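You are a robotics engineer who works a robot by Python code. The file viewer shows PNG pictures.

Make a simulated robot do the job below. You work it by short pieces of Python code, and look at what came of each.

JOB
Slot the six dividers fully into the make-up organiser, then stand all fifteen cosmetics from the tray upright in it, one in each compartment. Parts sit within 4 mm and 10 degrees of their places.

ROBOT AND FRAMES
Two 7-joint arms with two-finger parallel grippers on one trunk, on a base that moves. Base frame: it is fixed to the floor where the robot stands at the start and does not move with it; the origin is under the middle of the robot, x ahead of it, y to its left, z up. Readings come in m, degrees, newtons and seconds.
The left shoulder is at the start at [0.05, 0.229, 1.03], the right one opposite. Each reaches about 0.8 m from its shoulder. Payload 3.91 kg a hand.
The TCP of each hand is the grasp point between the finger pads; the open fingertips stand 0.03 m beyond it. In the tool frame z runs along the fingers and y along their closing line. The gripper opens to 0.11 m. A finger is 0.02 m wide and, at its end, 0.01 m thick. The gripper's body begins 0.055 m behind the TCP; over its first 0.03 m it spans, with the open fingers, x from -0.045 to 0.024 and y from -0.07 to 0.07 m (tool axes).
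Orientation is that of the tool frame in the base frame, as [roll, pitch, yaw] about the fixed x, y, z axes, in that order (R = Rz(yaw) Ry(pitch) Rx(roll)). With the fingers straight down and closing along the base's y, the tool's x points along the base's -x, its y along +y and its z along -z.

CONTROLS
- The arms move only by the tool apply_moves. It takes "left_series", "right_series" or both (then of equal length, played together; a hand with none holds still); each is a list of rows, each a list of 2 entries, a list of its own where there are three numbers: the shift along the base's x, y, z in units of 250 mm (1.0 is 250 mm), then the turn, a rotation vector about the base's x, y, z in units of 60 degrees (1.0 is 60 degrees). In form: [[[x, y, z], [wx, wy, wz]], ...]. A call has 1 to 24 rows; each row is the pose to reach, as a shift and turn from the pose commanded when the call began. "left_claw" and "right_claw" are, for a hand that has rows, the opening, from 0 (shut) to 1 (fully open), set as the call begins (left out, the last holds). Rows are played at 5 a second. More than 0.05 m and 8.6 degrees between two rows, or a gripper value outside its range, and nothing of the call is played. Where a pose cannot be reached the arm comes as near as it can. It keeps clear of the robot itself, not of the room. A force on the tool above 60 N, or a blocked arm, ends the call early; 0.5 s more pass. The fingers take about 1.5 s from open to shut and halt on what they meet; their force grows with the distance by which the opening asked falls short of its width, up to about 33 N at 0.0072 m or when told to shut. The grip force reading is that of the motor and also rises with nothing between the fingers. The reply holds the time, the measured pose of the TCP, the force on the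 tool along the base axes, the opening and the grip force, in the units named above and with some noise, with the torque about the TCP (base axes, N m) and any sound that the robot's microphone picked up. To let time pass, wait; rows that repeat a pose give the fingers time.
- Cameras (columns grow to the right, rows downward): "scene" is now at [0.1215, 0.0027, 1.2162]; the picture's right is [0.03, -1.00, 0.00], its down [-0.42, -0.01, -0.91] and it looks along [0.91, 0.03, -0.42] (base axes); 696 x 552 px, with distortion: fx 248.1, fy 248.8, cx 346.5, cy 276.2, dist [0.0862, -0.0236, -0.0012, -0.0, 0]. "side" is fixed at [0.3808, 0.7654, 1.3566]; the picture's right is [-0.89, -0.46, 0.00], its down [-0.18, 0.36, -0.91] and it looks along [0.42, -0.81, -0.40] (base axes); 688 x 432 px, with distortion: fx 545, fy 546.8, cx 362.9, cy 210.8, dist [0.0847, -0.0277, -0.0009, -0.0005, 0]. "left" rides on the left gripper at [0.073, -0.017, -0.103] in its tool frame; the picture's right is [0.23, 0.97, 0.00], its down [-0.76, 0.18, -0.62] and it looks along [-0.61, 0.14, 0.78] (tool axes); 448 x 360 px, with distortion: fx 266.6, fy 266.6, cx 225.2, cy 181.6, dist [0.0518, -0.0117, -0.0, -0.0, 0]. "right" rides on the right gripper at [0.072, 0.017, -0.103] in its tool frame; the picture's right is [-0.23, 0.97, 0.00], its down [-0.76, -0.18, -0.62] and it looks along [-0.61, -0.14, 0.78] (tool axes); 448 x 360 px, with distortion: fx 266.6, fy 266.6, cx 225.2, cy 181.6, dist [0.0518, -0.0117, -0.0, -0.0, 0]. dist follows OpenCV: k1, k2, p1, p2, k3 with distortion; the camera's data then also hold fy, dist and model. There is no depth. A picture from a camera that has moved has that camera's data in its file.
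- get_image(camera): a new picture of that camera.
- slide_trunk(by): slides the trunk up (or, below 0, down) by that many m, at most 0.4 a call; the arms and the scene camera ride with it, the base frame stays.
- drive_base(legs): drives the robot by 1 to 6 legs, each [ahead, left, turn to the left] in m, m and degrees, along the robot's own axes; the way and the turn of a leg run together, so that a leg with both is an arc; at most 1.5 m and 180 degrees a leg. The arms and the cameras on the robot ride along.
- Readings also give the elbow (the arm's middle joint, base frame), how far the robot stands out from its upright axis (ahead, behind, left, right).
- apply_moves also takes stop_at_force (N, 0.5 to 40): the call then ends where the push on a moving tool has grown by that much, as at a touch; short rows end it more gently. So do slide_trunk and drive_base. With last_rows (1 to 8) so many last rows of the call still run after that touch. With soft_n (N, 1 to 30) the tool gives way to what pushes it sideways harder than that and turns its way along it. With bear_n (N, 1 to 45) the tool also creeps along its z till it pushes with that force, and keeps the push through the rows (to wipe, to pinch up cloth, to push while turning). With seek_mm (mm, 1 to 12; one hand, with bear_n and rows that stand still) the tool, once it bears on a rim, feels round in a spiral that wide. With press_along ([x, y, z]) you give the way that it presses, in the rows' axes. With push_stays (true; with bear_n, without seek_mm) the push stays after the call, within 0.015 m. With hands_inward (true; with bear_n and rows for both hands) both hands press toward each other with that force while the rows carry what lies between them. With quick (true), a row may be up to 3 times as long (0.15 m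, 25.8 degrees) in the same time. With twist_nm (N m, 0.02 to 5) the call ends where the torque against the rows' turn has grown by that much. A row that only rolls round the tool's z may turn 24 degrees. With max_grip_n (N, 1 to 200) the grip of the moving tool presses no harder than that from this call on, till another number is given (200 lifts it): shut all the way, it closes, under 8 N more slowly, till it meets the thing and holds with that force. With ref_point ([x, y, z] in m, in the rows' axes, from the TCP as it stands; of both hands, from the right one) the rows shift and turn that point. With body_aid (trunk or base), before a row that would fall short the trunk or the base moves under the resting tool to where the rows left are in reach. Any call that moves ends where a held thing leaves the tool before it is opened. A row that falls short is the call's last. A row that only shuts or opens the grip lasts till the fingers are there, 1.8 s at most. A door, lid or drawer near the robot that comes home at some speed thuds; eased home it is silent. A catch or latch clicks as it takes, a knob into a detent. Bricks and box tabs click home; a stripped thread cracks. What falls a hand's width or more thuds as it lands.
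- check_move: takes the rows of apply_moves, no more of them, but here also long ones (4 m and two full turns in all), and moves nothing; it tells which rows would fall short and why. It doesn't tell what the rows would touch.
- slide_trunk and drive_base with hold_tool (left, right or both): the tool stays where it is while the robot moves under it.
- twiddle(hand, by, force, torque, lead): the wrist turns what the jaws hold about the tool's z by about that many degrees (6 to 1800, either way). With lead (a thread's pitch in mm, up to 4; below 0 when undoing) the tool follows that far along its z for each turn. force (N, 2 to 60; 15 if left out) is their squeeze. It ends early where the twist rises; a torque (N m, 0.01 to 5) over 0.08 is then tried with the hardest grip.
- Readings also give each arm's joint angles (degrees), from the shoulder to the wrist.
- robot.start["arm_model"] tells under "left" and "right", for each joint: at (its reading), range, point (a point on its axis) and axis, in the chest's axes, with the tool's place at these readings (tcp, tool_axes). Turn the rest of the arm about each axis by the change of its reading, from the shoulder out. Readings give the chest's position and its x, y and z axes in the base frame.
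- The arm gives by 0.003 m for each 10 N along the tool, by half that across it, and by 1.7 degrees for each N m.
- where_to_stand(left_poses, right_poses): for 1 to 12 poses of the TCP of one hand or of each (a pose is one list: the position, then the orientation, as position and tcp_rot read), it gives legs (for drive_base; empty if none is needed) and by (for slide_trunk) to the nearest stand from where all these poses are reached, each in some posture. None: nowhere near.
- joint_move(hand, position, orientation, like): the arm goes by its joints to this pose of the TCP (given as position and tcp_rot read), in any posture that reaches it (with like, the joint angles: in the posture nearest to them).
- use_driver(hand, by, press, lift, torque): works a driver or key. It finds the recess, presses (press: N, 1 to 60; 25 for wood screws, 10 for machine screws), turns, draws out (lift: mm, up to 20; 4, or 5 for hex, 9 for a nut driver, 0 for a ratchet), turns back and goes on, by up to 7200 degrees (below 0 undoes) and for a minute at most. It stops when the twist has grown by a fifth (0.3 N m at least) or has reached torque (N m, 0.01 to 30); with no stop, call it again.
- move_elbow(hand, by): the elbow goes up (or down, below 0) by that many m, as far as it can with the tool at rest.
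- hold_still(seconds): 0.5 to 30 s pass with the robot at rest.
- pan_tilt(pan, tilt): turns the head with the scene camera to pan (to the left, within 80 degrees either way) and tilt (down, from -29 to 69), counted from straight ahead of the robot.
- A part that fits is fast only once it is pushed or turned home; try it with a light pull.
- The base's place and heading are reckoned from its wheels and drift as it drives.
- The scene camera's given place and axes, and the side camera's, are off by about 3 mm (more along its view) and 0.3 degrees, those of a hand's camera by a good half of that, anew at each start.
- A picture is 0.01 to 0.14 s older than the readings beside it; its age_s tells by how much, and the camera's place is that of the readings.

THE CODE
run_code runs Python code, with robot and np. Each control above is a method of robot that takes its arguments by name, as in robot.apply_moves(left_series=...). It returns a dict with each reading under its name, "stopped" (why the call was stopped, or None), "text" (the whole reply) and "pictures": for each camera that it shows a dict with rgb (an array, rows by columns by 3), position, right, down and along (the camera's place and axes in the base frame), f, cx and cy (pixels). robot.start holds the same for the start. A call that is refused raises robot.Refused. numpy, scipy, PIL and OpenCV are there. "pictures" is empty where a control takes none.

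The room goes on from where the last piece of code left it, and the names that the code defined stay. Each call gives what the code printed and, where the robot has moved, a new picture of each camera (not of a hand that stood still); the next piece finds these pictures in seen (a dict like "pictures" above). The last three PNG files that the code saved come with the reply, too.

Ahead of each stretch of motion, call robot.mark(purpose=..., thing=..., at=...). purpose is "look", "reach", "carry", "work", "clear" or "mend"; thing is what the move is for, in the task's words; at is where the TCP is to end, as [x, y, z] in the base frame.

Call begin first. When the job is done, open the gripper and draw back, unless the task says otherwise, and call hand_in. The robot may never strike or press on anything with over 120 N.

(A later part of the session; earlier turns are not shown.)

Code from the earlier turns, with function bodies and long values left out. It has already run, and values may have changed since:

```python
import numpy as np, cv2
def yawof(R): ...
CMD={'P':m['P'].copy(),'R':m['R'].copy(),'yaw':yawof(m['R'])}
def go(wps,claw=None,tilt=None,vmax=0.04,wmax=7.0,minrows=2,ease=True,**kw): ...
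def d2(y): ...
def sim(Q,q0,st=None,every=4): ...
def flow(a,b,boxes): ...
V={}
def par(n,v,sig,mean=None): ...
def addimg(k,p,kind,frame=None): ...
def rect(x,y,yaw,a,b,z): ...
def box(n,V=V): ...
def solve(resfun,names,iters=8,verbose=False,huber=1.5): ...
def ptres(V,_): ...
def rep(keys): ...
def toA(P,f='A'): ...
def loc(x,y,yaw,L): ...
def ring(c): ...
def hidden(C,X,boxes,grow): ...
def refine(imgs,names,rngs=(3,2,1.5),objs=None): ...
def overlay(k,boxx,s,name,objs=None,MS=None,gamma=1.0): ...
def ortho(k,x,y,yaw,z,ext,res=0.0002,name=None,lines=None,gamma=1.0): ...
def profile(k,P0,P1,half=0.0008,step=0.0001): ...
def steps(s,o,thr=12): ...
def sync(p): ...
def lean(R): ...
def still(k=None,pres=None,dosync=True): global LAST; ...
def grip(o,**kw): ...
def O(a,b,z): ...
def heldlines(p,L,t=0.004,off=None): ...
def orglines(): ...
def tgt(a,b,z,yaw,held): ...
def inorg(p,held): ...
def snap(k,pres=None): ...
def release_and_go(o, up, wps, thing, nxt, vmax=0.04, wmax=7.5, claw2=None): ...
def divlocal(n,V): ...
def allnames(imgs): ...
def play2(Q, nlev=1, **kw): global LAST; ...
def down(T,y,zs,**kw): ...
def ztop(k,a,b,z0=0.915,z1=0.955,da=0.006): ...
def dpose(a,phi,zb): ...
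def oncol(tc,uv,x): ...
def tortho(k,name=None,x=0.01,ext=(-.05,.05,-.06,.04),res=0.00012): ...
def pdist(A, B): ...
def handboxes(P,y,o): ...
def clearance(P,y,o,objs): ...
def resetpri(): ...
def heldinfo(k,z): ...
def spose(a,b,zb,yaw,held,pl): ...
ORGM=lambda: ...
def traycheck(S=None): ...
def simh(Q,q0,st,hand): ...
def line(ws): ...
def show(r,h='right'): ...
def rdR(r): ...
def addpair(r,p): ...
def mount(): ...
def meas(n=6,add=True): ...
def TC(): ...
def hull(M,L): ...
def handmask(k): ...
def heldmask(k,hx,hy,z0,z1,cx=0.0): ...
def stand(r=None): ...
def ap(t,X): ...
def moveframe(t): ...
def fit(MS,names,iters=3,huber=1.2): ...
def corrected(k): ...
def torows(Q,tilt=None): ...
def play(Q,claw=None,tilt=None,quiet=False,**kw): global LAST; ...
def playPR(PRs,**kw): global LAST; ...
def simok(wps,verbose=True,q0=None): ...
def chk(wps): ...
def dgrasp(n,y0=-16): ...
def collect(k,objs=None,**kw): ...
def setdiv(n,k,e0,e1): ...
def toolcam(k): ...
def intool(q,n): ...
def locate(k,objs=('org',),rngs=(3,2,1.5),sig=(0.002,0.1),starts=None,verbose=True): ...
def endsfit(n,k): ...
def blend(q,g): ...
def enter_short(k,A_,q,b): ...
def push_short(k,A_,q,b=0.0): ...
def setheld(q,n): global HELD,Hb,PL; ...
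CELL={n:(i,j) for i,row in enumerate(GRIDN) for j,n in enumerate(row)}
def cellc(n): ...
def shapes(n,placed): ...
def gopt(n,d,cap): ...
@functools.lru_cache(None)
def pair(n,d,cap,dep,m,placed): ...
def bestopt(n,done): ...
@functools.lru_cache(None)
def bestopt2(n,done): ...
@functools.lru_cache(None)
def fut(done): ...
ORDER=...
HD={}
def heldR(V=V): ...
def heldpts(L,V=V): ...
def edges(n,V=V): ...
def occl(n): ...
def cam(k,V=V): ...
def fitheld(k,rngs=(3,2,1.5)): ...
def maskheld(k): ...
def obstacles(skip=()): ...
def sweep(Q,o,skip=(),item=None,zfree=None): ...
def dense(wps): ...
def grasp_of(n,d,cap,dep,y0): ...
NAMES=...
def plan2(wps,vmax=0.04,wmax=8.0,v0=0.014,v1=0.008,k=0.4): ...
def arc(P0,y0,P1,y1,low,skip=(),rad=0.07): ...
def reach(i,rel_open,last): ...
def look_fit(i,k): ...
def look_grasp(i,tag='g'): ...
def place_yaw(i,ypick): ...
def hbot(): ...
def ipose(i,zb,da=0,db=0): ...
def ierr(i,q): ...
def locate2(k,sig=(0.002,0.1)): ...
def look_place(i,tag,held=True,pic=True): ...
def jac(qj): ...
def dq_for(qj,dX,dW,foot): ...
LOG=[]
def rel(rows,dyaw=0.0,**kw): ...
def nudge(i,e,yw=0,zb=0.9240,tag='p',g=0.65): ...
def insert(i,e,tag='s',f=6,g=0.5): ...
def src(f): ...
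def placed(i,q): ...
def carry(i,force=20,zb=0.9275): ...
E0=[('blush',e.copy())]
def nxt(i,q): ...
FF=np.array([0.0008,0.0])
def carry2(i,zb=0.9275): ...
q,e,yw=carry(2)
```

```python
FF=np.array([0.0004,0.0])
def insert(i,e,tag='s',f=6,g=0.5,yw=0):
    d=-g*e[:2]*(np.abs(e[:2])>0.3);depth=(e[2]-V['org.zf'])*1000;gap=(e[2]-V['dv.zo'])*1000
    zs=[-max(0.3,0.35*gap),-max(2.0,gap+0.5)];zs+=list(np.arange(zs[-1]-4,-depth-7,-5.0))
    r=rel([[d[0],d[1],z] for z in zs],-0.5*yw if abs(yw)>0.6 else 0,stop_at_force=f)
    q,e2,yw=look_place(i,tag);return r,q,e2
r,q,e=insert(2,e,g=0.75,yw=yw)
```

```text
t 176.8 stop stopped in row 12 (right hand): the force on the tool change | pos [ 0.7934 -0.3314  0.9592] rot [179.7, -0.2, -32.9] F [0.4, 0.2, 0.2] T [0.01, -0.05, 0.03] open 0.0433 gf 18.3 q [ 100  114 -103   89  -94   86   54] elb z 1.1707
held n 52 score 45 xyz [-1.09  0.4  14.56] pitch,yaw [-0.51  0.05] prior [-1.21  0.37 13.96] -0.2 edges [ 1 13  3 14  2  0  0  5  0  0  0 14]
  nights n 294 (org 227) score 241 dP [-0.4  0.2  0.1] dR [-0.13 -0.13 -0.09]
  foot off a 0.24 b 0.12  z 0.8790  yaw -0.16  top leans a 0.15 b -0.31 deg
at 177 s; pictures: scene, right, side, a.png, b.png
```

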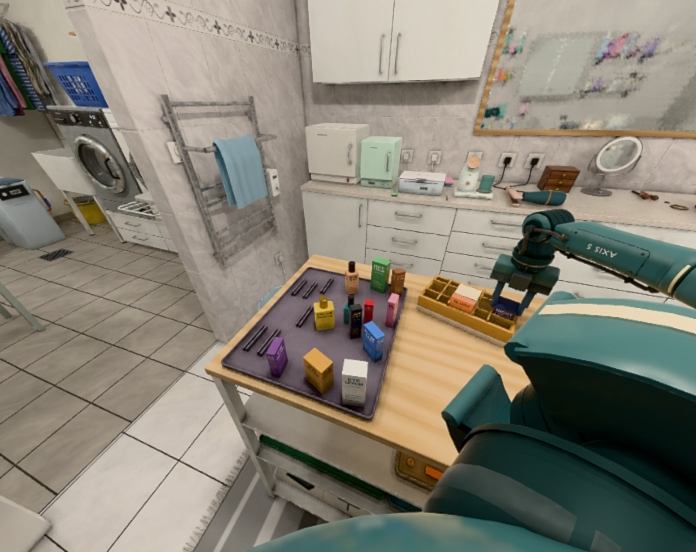

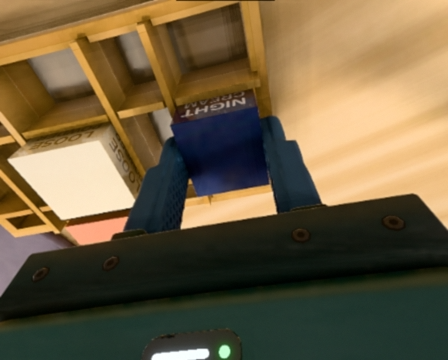

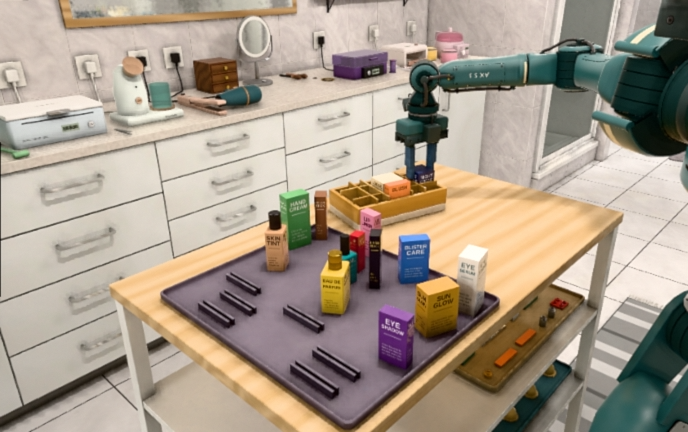

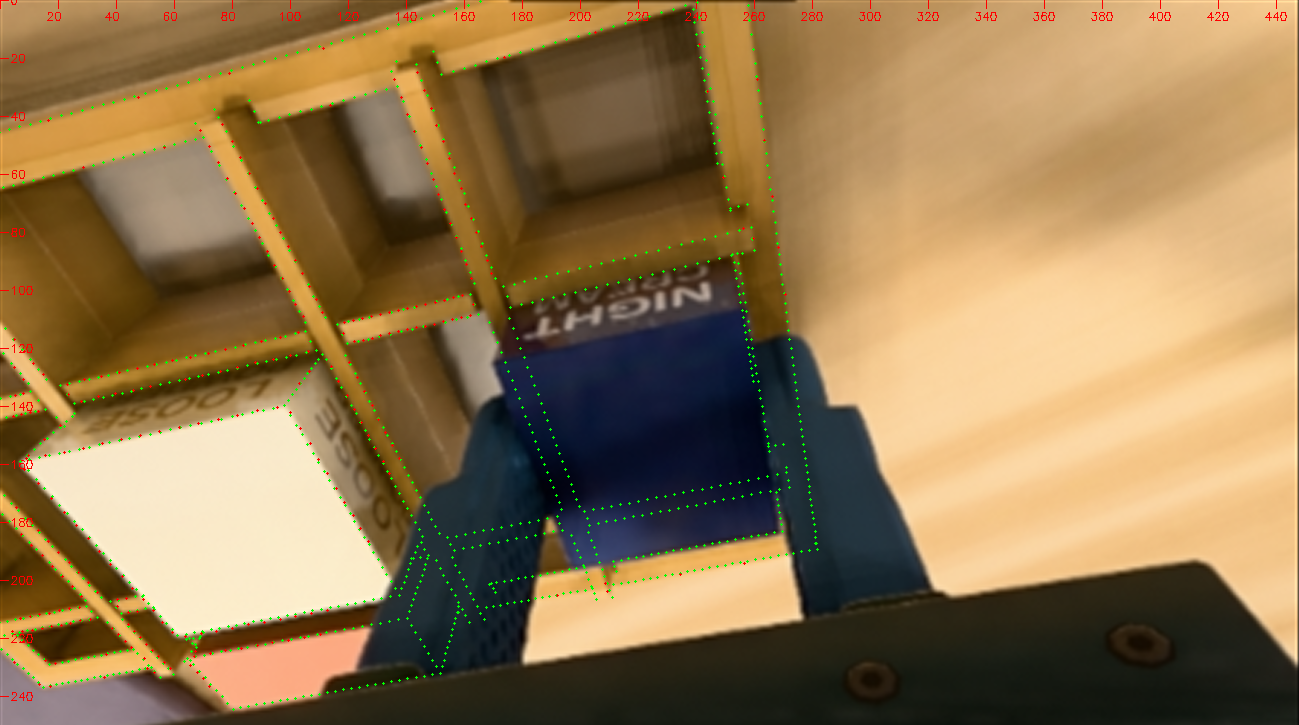

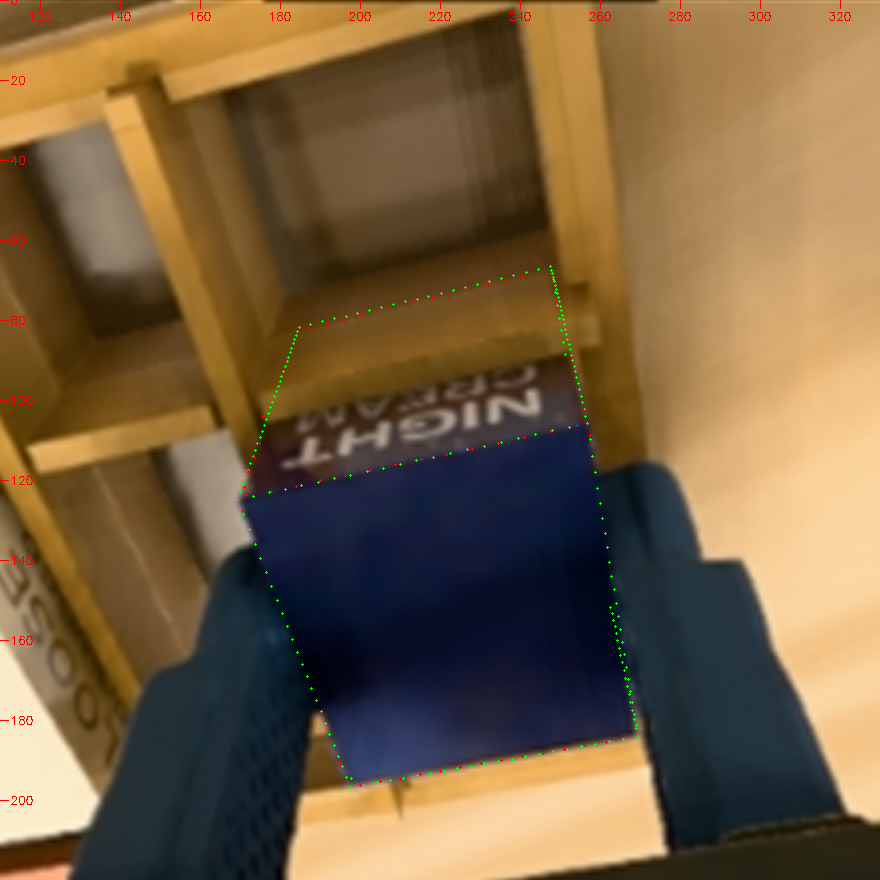

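```python
def insert(i,e,tag='s',f=6,g=0.5,yw=0):
    d=-g*e[:2]*(np.abs(e[:2])>0.3);depth=(e[2]-V['org.zf'])*1000;gap=(e[2]-V['dv.zo'])*1000
    zs=[-max(0.3,0.35*gap),-max(2.0,gap+0.5)];zs+=list(np.arange(zs[-1]-4,-depth-7,-5.0))
    r=rel([[d[0],d[1],z] for z in zs],-0.5*yw if abs(yw)>0.6 else 0,stop_at_force=f)
    q,e2,yw=look_place(i,tag,pic=False);return r,q,e2
qg=nxt(2,q)
```

```text
night registered [ 0.42 -0.23] top 0.9439 measured 0.9449
path clearance (0.0082, 68) (0.0066, 64) top z 1.020
sim end [  90.   72. -101.   97.  -91.   79.  -15.] err 0.0000 elbow z 1.17 margin [ 70.  33.  46.  41.  70.  19. 118.]
t 182.2 stop  | pos [0.7794 0.003  0.9439] rot [-180.0, 0.4, 84.2] F [0.0, -0.9, 0.5] T [0.0, 0.02, 0.01] open 0.0327 gf 0.0 q [ 87  73 -98  98 -92  80 -14] elb z 1.1886
redg [0.7785 0.0047 0.9449] yaw -95.88 lean [ 0.33 -0.29] cmd [0.7811 0.0053 0.9451] -95.71
red in tool [0.83 1.98 7.96] yaw off -0.04 lean [ 0.39 -0.35] n 209 own 64 dP [ 1.2 -0.  -0.9] top 0.9359
at 182 s; pictures: scene, right, side, a.png
```

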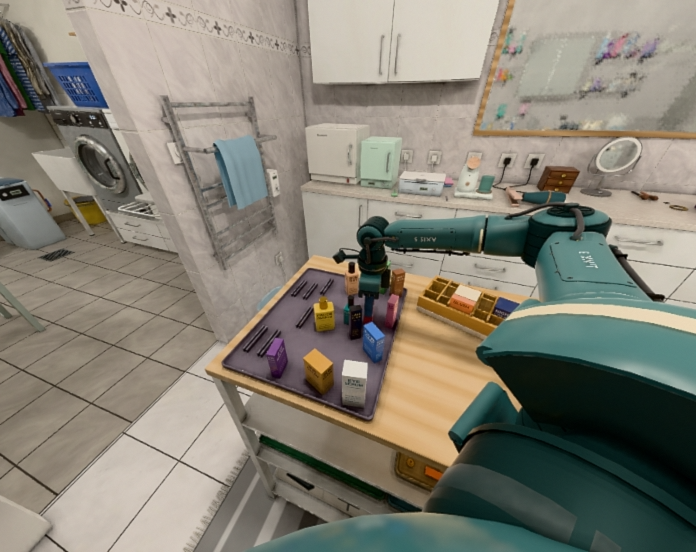

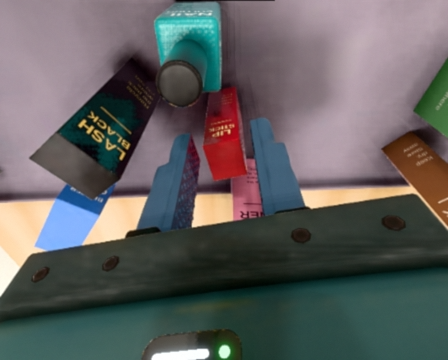

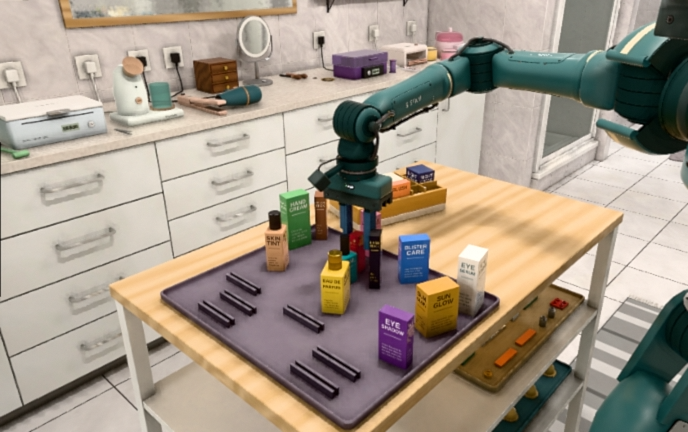

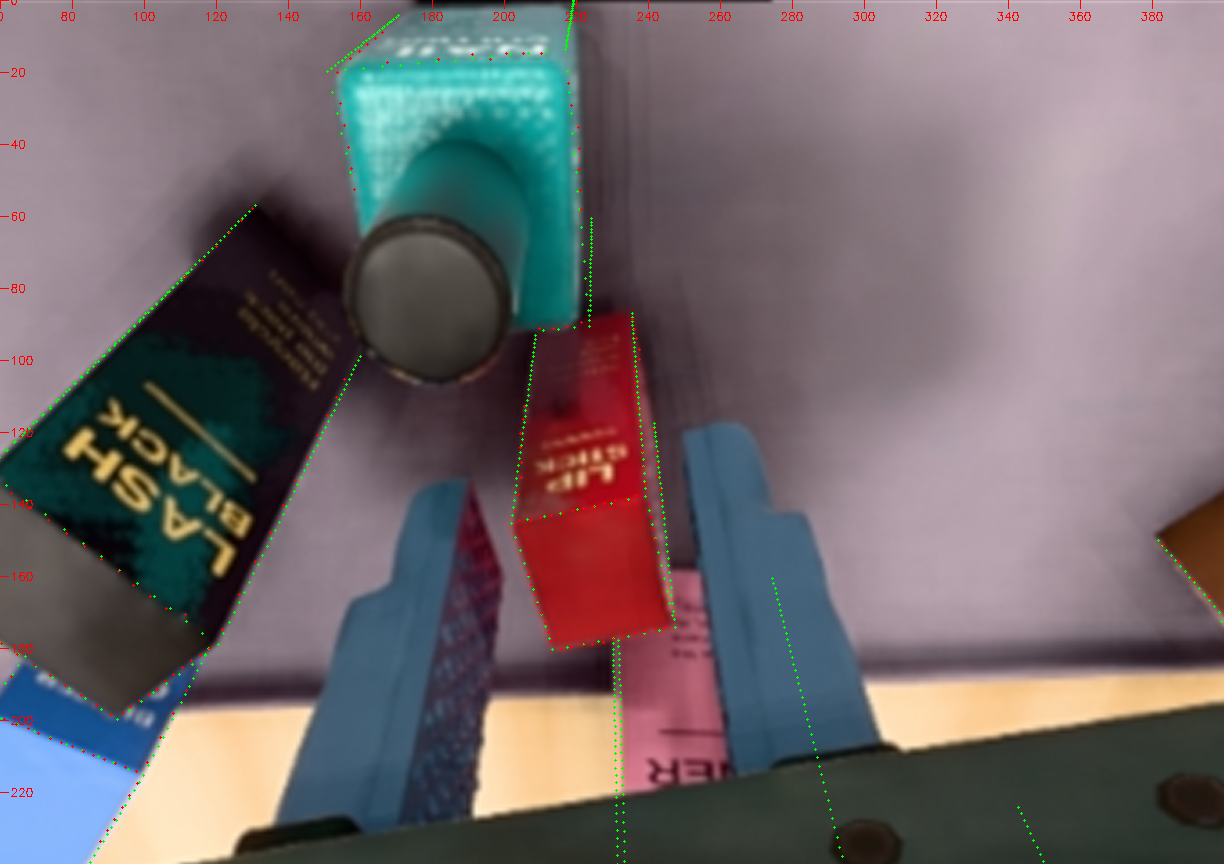

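```python
q,e,yw=carry(3)
```

```text
t 183.1 stop  | pos [0.7816 0.0033 0.945 ] rot [-180.0, 0.4, 84.2] F [0.3, -0.5, -0.3] T [0.03, 0.0, 0.0] open 0.0183 gf 12.2 q [ 87  72 -98  97 -92  80 -15] elb z 1.1886
carry clearance (0.0044, 57) top z 1.064 turn -27
sim end [ 97.  96. -96.  90. -91.  90. -19.] err 0.0000 elbow z 1.19 margin [ 69.  51.  50.  46.  73.  14. 153.]
t 186.1 stop  | pos [ 0.8308 -0.1973  1.0061] rot [179.9, 0.3, 57.2] F [0.6, -0.2, -0.7] T [0.01, -0.03, 0.01] open 0.0181 gf 18.8 q [ 93  96 -91  91 -90  92 -18] elb z 1.1892
held n 28 score 22 xyz [0.45 0.49 8.12] pitch,yaw [0.42 0.01] prior [0.83 0.37 7.96] 0.35 edges [0 6 0 5 1 0 0 5 2 0 0 9]
  redo n 306 (org 278) score 277 dP [ 0.9  1.2 -0.8] dR [-0.17 -0.02 -0.07]
  foot off a 1.00 b 1.42  z 0.9268  yaw -0.02  top leans a -0.12 b 0.04 deg
at 186 s; pictures: scene, right, side, a.png, b.png
```

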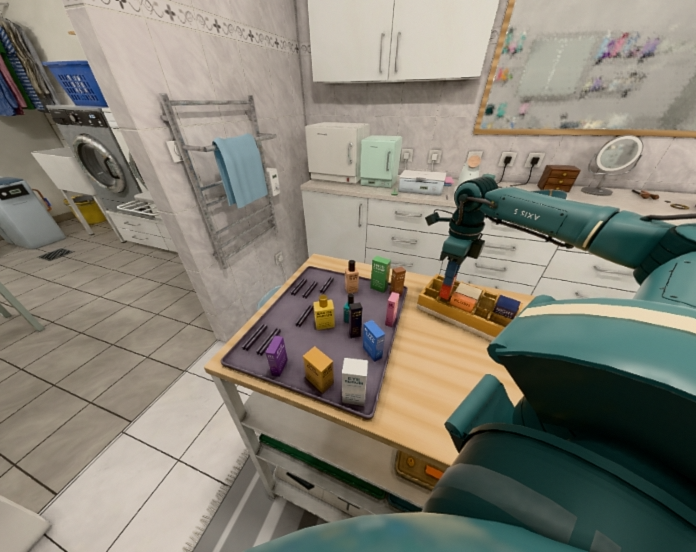

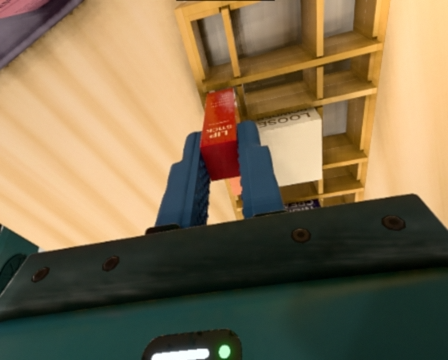

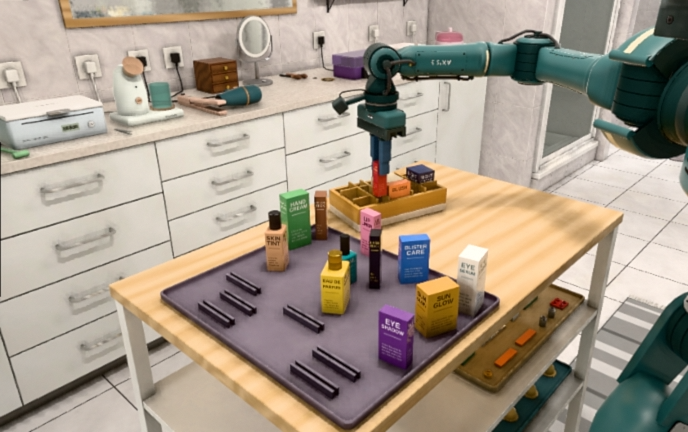

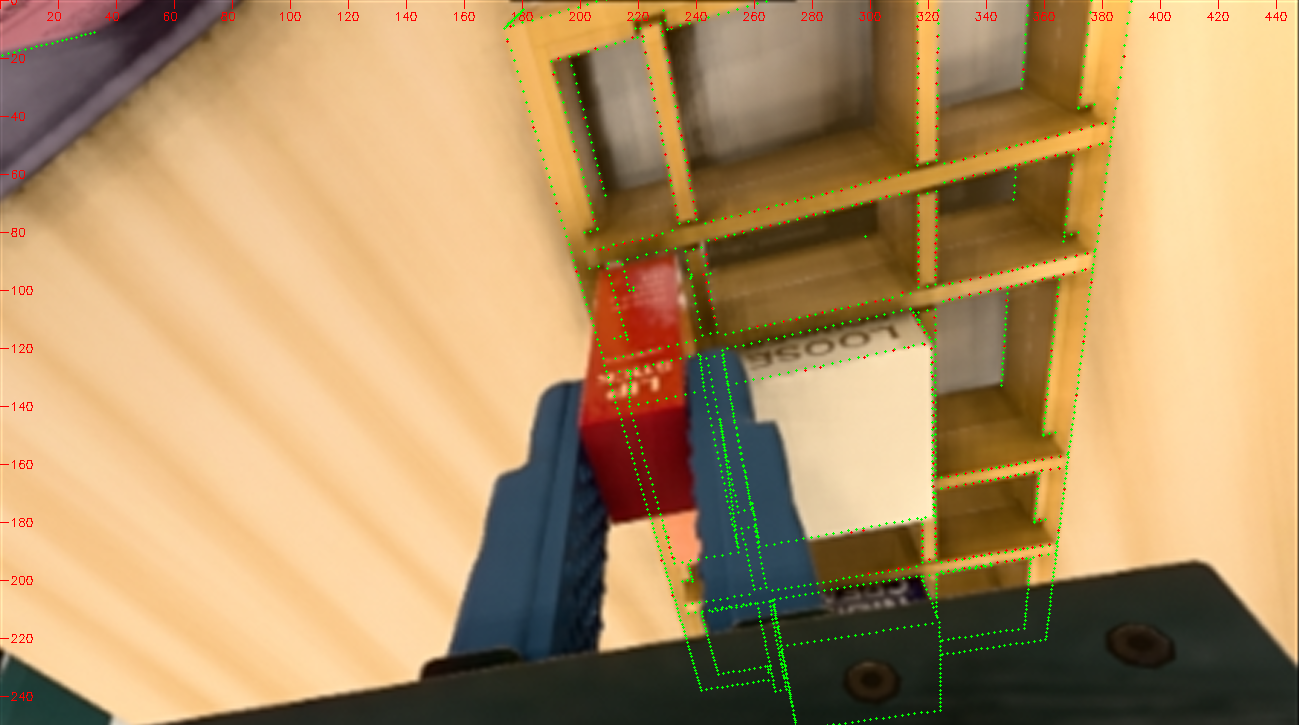

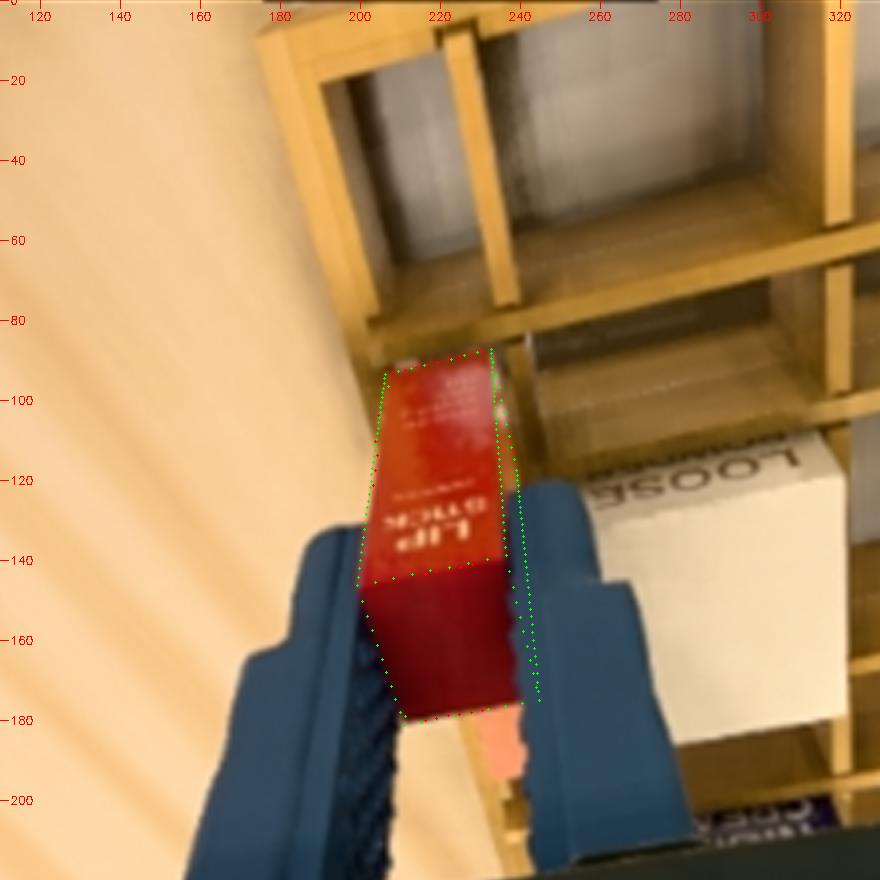

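```python
def finish(i,q,e,yw,tol=1.0):
    for t,zb in(('p',0.9247),('q',0.9240)):
        if np.abs(e[:2]).max()<tol: break
        q,e,yw=nudge(i,e,yw,zb=min(zb,e[2]-0.0002),tag=t,g=0.7)
    if np.abs(e[:2]).max()>=tol: print('NOT aligned');return None,q,e
    return insert(i,e,g=0.65,yw=yw)
r,q,e=finish(3,q,e,yw)
```

```text
t 187.0 stop  | pos [ 0.8302 -0.1993  1.0042] rot [179.9, 0.3, 57.2] F [0.5, -0.8, -0.1] T [0.0, 0.03, -0.03] open 0.0181 gf 19.8 q [ 92  96 -92  90 -90  91 -19] elb z 1.1892
  redp n 304 (org 266) score 272 dP [ 0.7  1.  -1.2] dR [-0.12 -0.02 -0.05]
  foot off a 0.32 b -0.34  z 0.9246  yaw -0.02  top leans a -0.09 b 0.01 deg
t 190.1 stop stopped in row 12 (right hand): the force on the tool change | pos [ 0.8316 -0.1989  0.9587] rot [179.9, 0.3, 57.2] F [0.1, 0.6, 0.3] T [-0.01, 0.0, 0.0] open 0.0181 gf 19.0 q [ 88  96 -96  90 -90  82 -19] elb z 1.1896
held n 14 score 12 xyz [0.38 0.36 7.88] pitch,yaw [0.39 0.01] prior [0.83 0.37 7.96] 0.35 edges [0 6 0 5 1 0 0 1 0 0 0 1]
  reds n 234 (org 211) score 207 dP [ 1.3  1.6 -1. ] dR [-0.08 -0.1  -0.02]
  foot off a 0.46 b -0.87  z 0.8789  yaw 0.04  top leans a -0.15 b -0.03 deg
at 190 s; pictures: scene, right, side
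```

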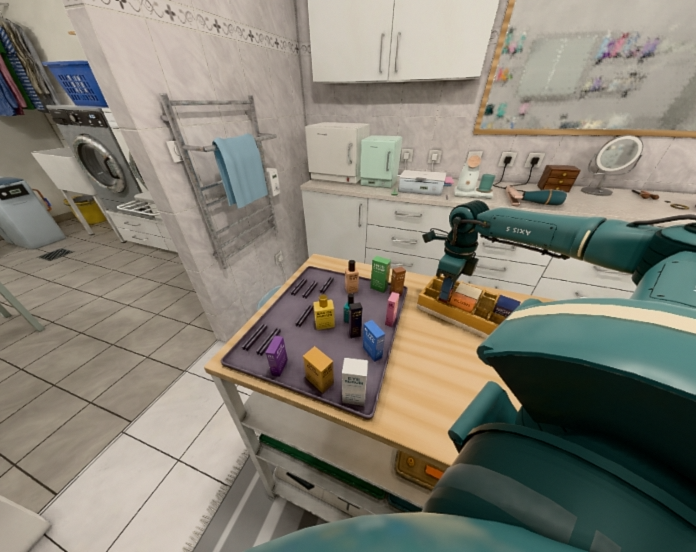

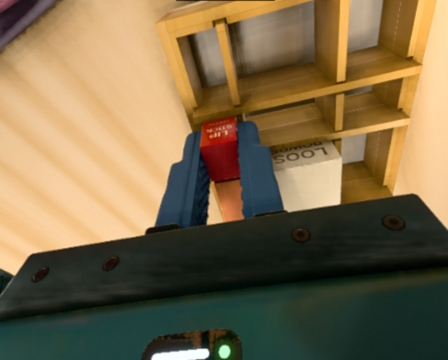

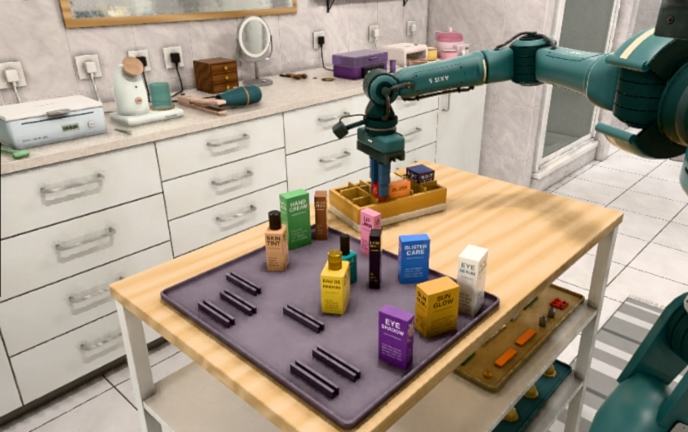

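```python
FF=np.array([0.0002,0.0])
qg=nxt(3,q)
```

```text
red registered [ 0.28 -0.91] top 0.9484 measured 0.9493
path clearance (0.0066, 80) (0.0066, 80) top z 1.012
sim end [ 86.  39. -93. 100. -94.  85.  22.] err 0.0000 elbow z 1.17 margin [ 78.  51.  54.  32.  70.  23. 150.]
t 194.6 stop  | pos [0.6206 0.2024 0.9531] rot [179.7, 0.0, 83.5] F [-0.4, 0.6, 0.5] T [0.03, -0.01, 0.0] open 0.058 gf 0.1 q [ 84  40 -92 100 -96  86  22] elb z 1.1676
shadowg [0.62  0.203 0.953] yaw -96.57 lean [-0.1   0.03] cmd [0.6222 0.2027 0.9512] -96.42
shadow in tool [-0.49  0.9  11.01] yaw off -0.44 lean [-0.09  0.01] n 95 own 62 dP [ 2.1 -0.1 -0.1] top 0.9419
at 195 s; pictures: scene, right, side, a.png
```

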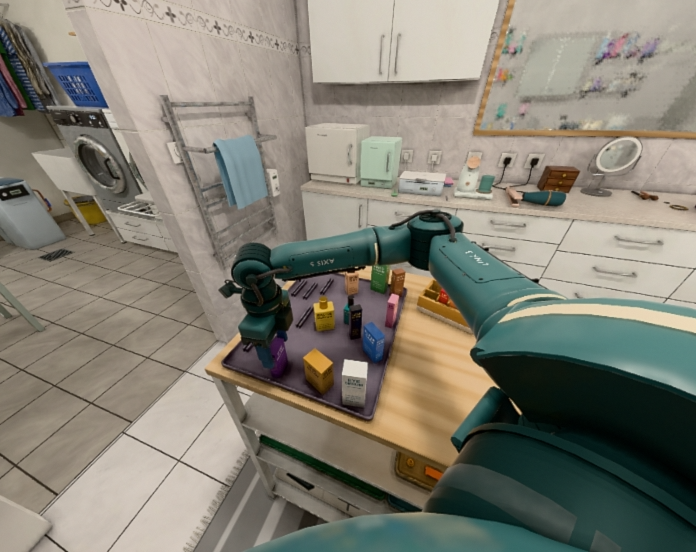

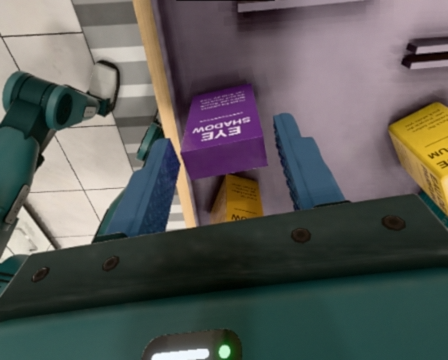

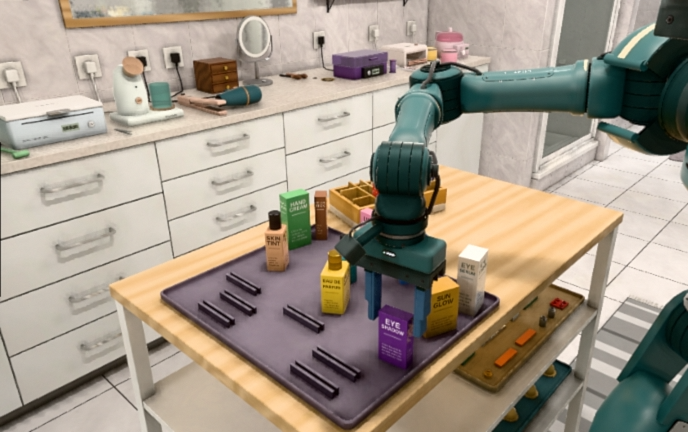

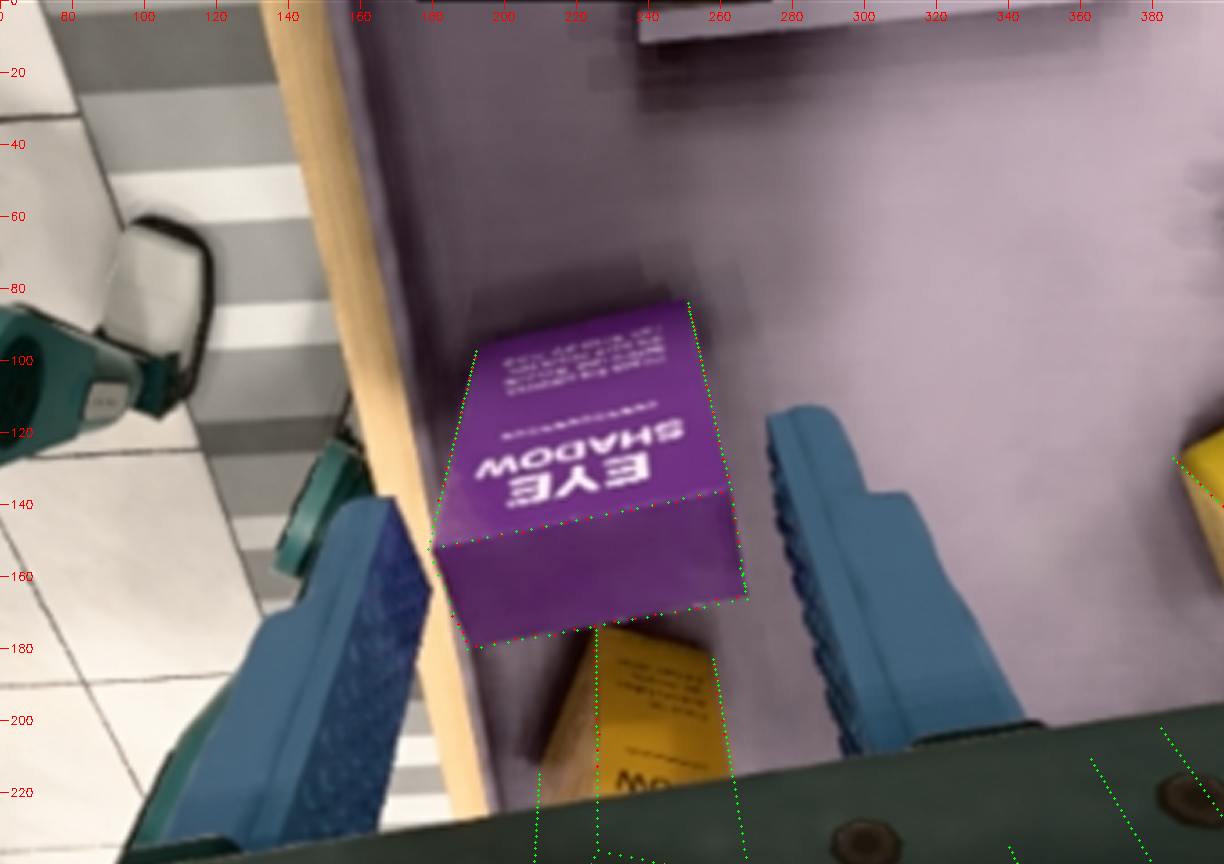

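```python
q,e,yw=carry(4)
```

```text
t 195.7 stop  | pos [0.6238 0.2021 0.9531] rot [179.7, 0.0, 83.5] F [0.1, 0.3, 0.0] T [-0.02, -0.01, 0.01] open 0.0427 gf 19.1 q [ 84  40 -92 100 -96  86  22] elb z 1.1662
carry clearance (0.0067, 107) top z 1.069 turn 64
sim end [  95.  118.  -91.  101.  -91.   94. -120.] err 0.0000 elbow z 1.18 margin [75. 29. 56. 22. 70. 12. 52.]
t 200.3 stop  | pos [ 0.7587 -0.3111  1.0153] rot [179.8, 0.0, 147.2] F [-0.8, 0.4, -0.9] T [0.02, -0.01, -0.01] open 0.0427 gf 19.2 q [  89  118  -87  100  -89   92 -120] elb z 1.1966
held n 46 score 36 xyz [-0.73  0.57 11.24] pitch,yaw [0.32 0.01] prior [-0.49  0.37 11.01] -0.01 edges [ 0 12  0 10  0  0  0  9  0  0  1 14]
  shadowo n 296 (org 183) score 245 dP [-0.4 -0.3 -1.5] dR [-0.03 -0.07 -0.09]
  foot off a -0.51 b -1.17  z 0.9261  yaw 0.08  top leans a -0.04 b -0.30 deg
at 200 s; pictures: scene, right, side, a.png, b.png
```

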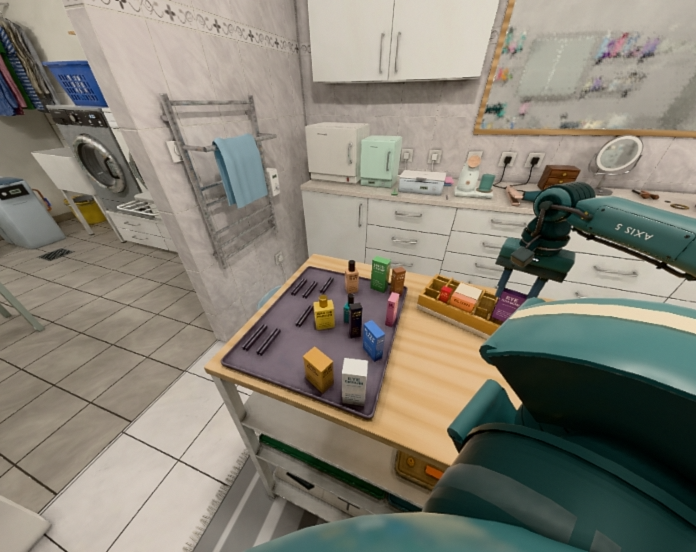

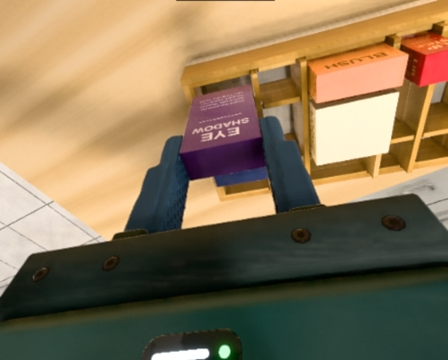

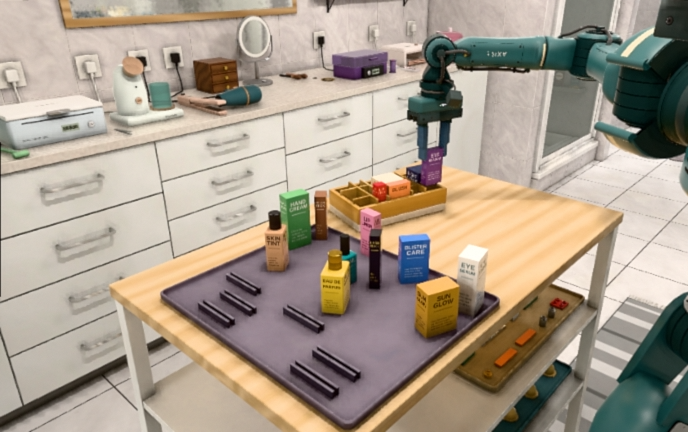

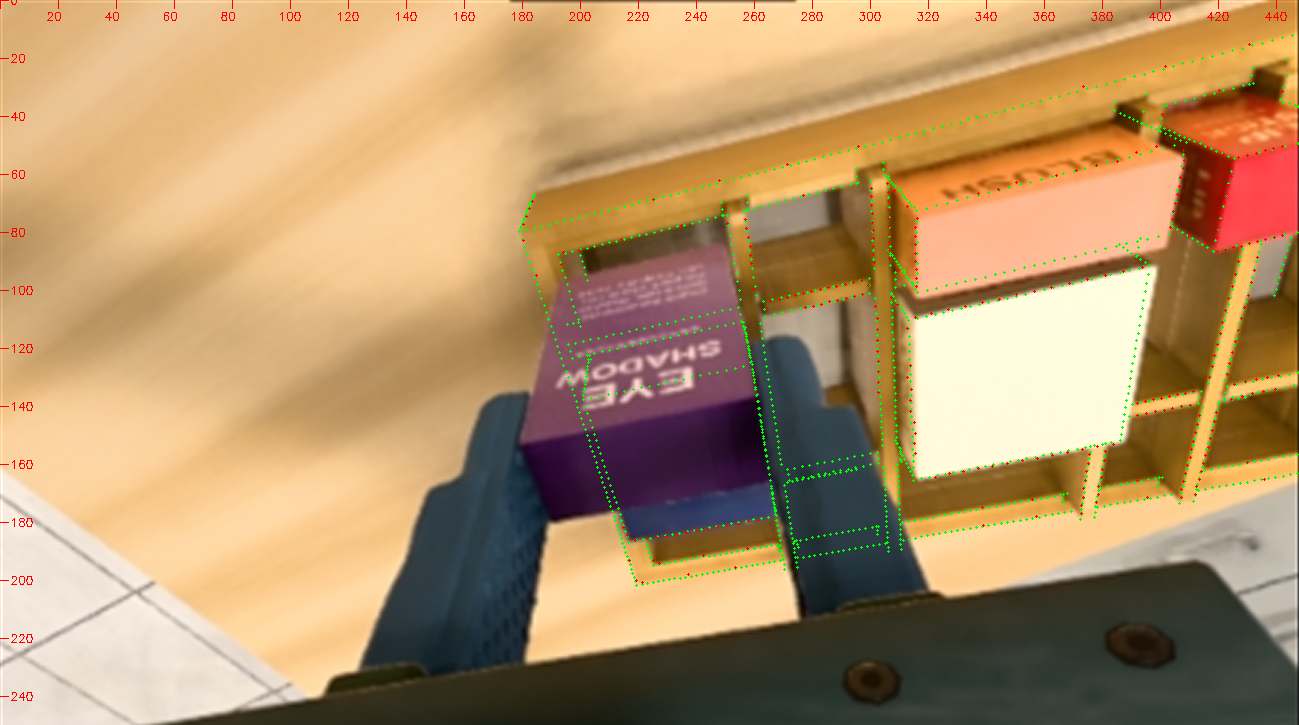

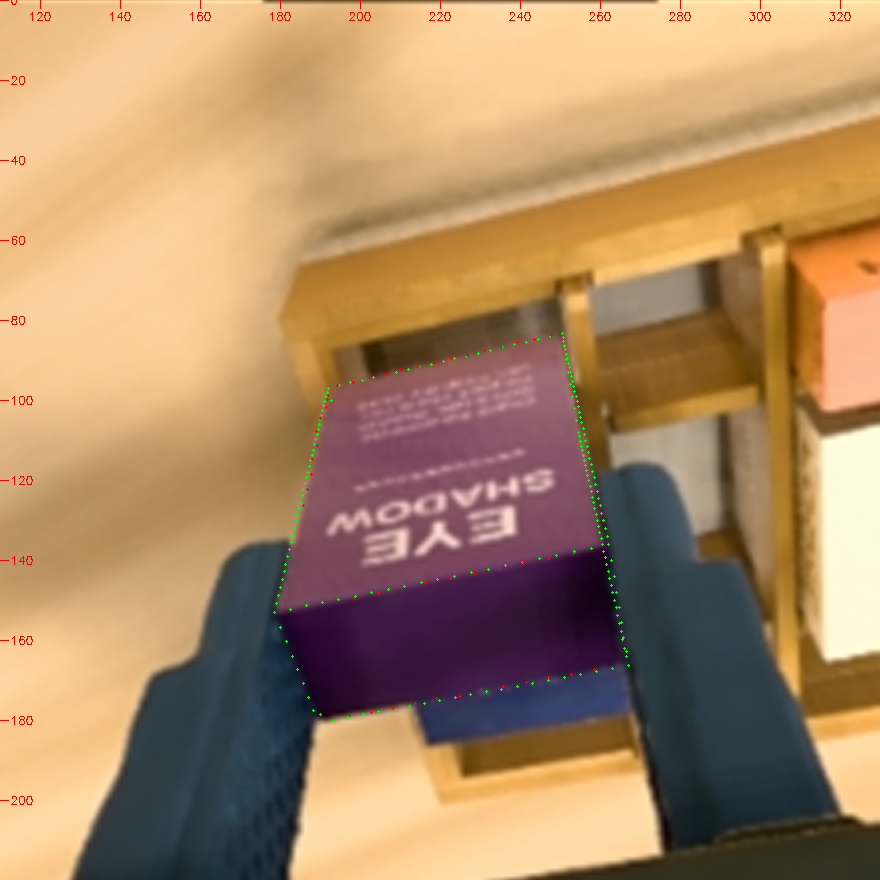

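```python
r,q,e=finish(4,q,e,yw)
```

```text
t 201.0 stop  | pos [ 0.7569 -0.3116  1.014 ] rot [179.8, 0.0, 147.1] F [-1.1, 0.5, -0.2] T [-0.02, 0.01, 0.01] open 0.0427 gf 19.2 q [  89  118  -87  101  -89   92 -120] elb z 1.1979
  shadowp n 288 (org 174) score 242 dP [-0.7  0.3 -1. ] dR [-0.02 -0.02 -0.08]
  foot off a -0.68 b 0.22  z 0.9249  yaw 0.05  top leans a 0.03 b -0.36 deg
t 202.8 stop stopped in row 6 (right hand): the force on the tool changed | pos [ 0.7577 -0.3108  1.0021] rot [179.8, 0.0, 147.1] F [-0.1, 0.0, 0.8] T [-0.02, 0.01, 0.02] open 0.0427 gf 18.8 q [  88  119  -89  101  -89   89 -120] elb z 1.1954
held n 46 score 33 xyz [-0.56  0.61 10.98] pitch,yaw [ 0.55 -0.01] prior [-0.49  0.37 11.01] -0.01 edges [ 0 12  0 10  0  0  0  9  0  0  1 14]
  shadows n 281 (org 160) score 233 dP [-0.4  0.3 -1.8] dR [-0.03 -0.01 -0.09]
  foot off a -0.84 b 1.23  z 0.9136  yaw 0.12  top leans a 0.07 b -0.55 deg
at 203 s; pictures: scene, right, side
```

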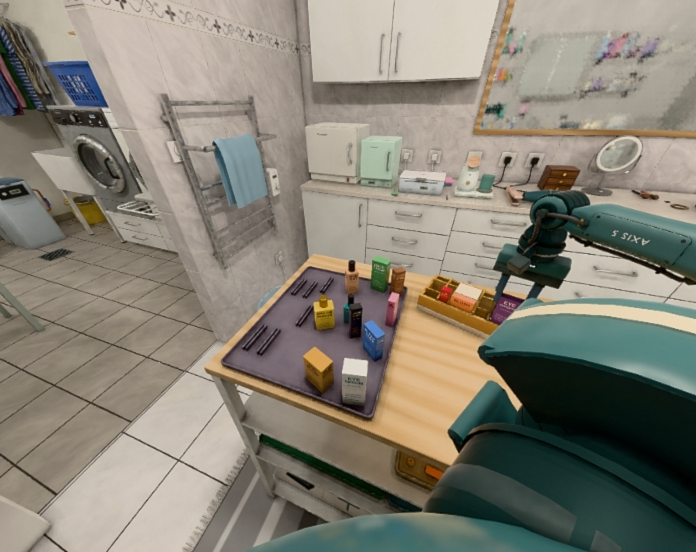

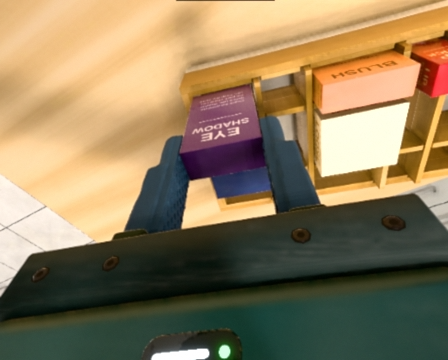

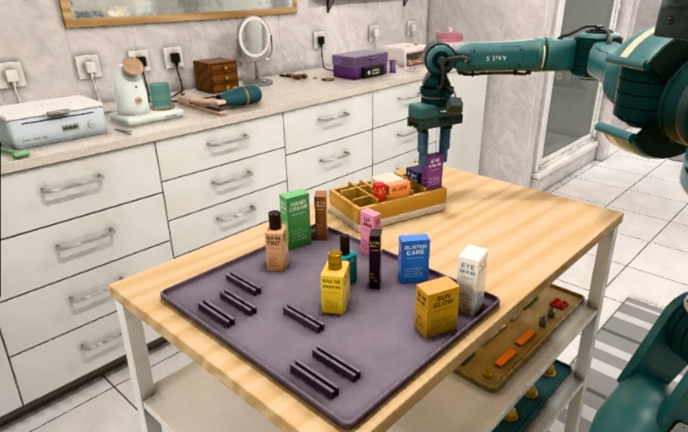

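```python
def reinsert(i,e,tag='t',g=0.85,f=6):
    d=-g*e[:2];depth=(e[2]-V['org.zf'])*1000
    r=rel([[d[0],d[1],0.3],[d[0],d[1],-0.3]]+[[d[0],d[1],z] for z in np.arange(-3,-depth-7,-5.0)],stop_at_force=f)
    q,e2,yw=look_place(i,tag,pic=False);return r,q,e2
r,q,e=reinsert(4,e)
```

```text
t 205.5 stop stopped in row 10 (right hand): the force on the tool change | pos [ 0.7588 -0.31    0.9668] rot [179.8, 0.0, 147.1] F [-0.6, -0.6, 0.2] T [-0.02, -0.04, 0.01] open 0.0427 gf 18.7 q [  87  118  -95  100  -90   82 -120] elb z 1.1982
held n 25 score 23 xyz [-0.79  0.35 10.93] pitch,yaw [ 0.01 -0.  ] prior [-0.49  0.37 11.01] -0.01 edges [ 0 11  0 10  0  0  0  4  0  0  0  0]
  shadowt n 143 (org 77) score 112 dP [ 0.   0.7 -0.9] dR [-0.07  0.06 -0.02]
  foot off a 0.47 b -0.77  z 0.8788  yaw 0.06  top leans a 0.08 b -0.01 deg
at 206 s; pictures: scene, right, side
```

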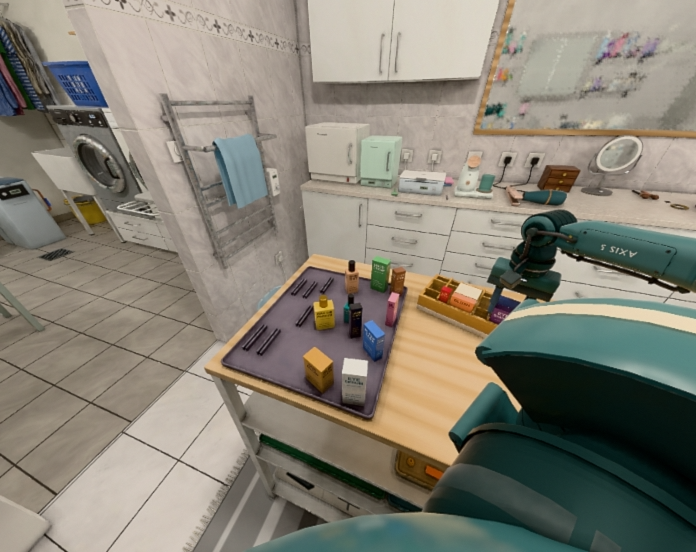

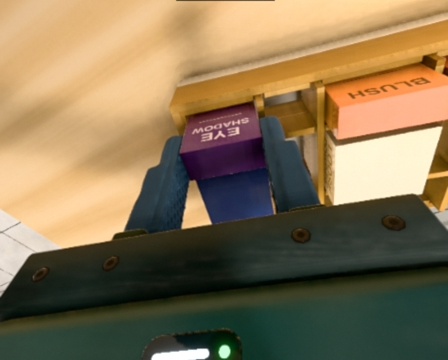

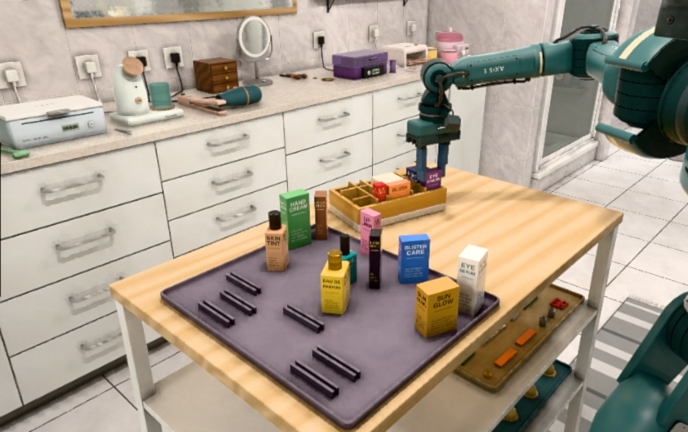

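```python
def outv(n):
    i,j=CELL[n];return np.array([{0:1,4:-1}.get(j,0),{0:-1,2:1}.get(i,0)],float)
def insert(i,e,tag='s',f=6,g=0.5,yw=0):
    o=outv(ORDER[i][0]);t=e[:2]-0.3*o;d=-g*t*(np.abs(t)>0.3);d=np.where((o!=0)&(t*o>0)&(np.abs(t)<0.9),0,d)
    d2=np.where(o!=0,-0.85*(e[:2]+0.25*o),d);d2=np.where((o!=0)&(d2*o>d*o),d,d2)
    depth=(e[2]-V['org.zf'])*1000;gap=(e[2]-V['dv.zo'])*1000
    zs=[-max(0.3,0.35*gap),-max(2.0,gap+1.0)];z2=list(np.arange(zs[-1]-4,-depth-7,-5.0))
    r=rel([[d[0],d[1],z] for z in zs]+[[d2[0],d2[1],z] for z in z2],-0.5*yw if abs(yw)>0.6 else 0,stop_at_force=f)
    q,e2,yw=look_place(i,tag,pic=False);return r,q,e2
def finish(i,q,e,yw,tol=1.0):
    o=outv(ORDER[i][0]);ok=lambda e:np.all(np.where(o!=0,(e[:2]*o>-tol)&(e[:2]*o<1.6),np.abs(e[:2])<tol))
    for t,zb in(('p',0.9247),('q',0.9240)):
        if ok(e): break
        q,e,yw=nudge(i,e-np.r_[0.3*o,0],yw,zb=min(zb,e[2]-0.0002),tag=t,g=0.7)
    if not ok(e): print('NOT aligned');return None,q,e
    return insert(i,e,g=0.65,yw=yw)
print({n:outv(n).tolist() for n in('shadow','sun','tint','pink','hand')})
qg=nxt(4,q)
```

```text
{'shadow': [-1.0, 1.0], 'sun': [0.0, -1.0], 'tint': [1.0, -1.0], 'pink': [1.0, 1.0], 'hand': [0.0, 0.0]}
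shadow registered [ 0.58 -0.79] top 0.9544 measured 0.9552
path clearance (0.0066, 81) (0.0066, 81) top z 1.018
sim end [ 80.  56. -90. 121. -99.  86. -33.] err 0.0000 elbow z 1.16 margin [83. 29. 56. 14. 65. 22. 52.]
t 210.5 stop  | pos [0.598  0.1066 0.9466] rot [179.7, -0.2, 143.4] F [0.3, -0.4, 0.2] T [-0.02, 0.03, -0.01] open 0.0678 gf 0.1 q [ 82  56 -91 122 -98  85 -33] elb z 1.1657
sung [0.5984 0.1074 0.9469] yaw -36.58 lean [-0.13  0.16] cmd [0.5979 0.1069 0.9467] -36.89
sun in tool [-0.34  0.41  8.64] yaw off -0.51 lean [-0.1   0.03] n 101 own 69 dP [-0.7 -0.6 -0.6] top 0.9376
at 210 s; pictures: scene, right, side, a.png
```

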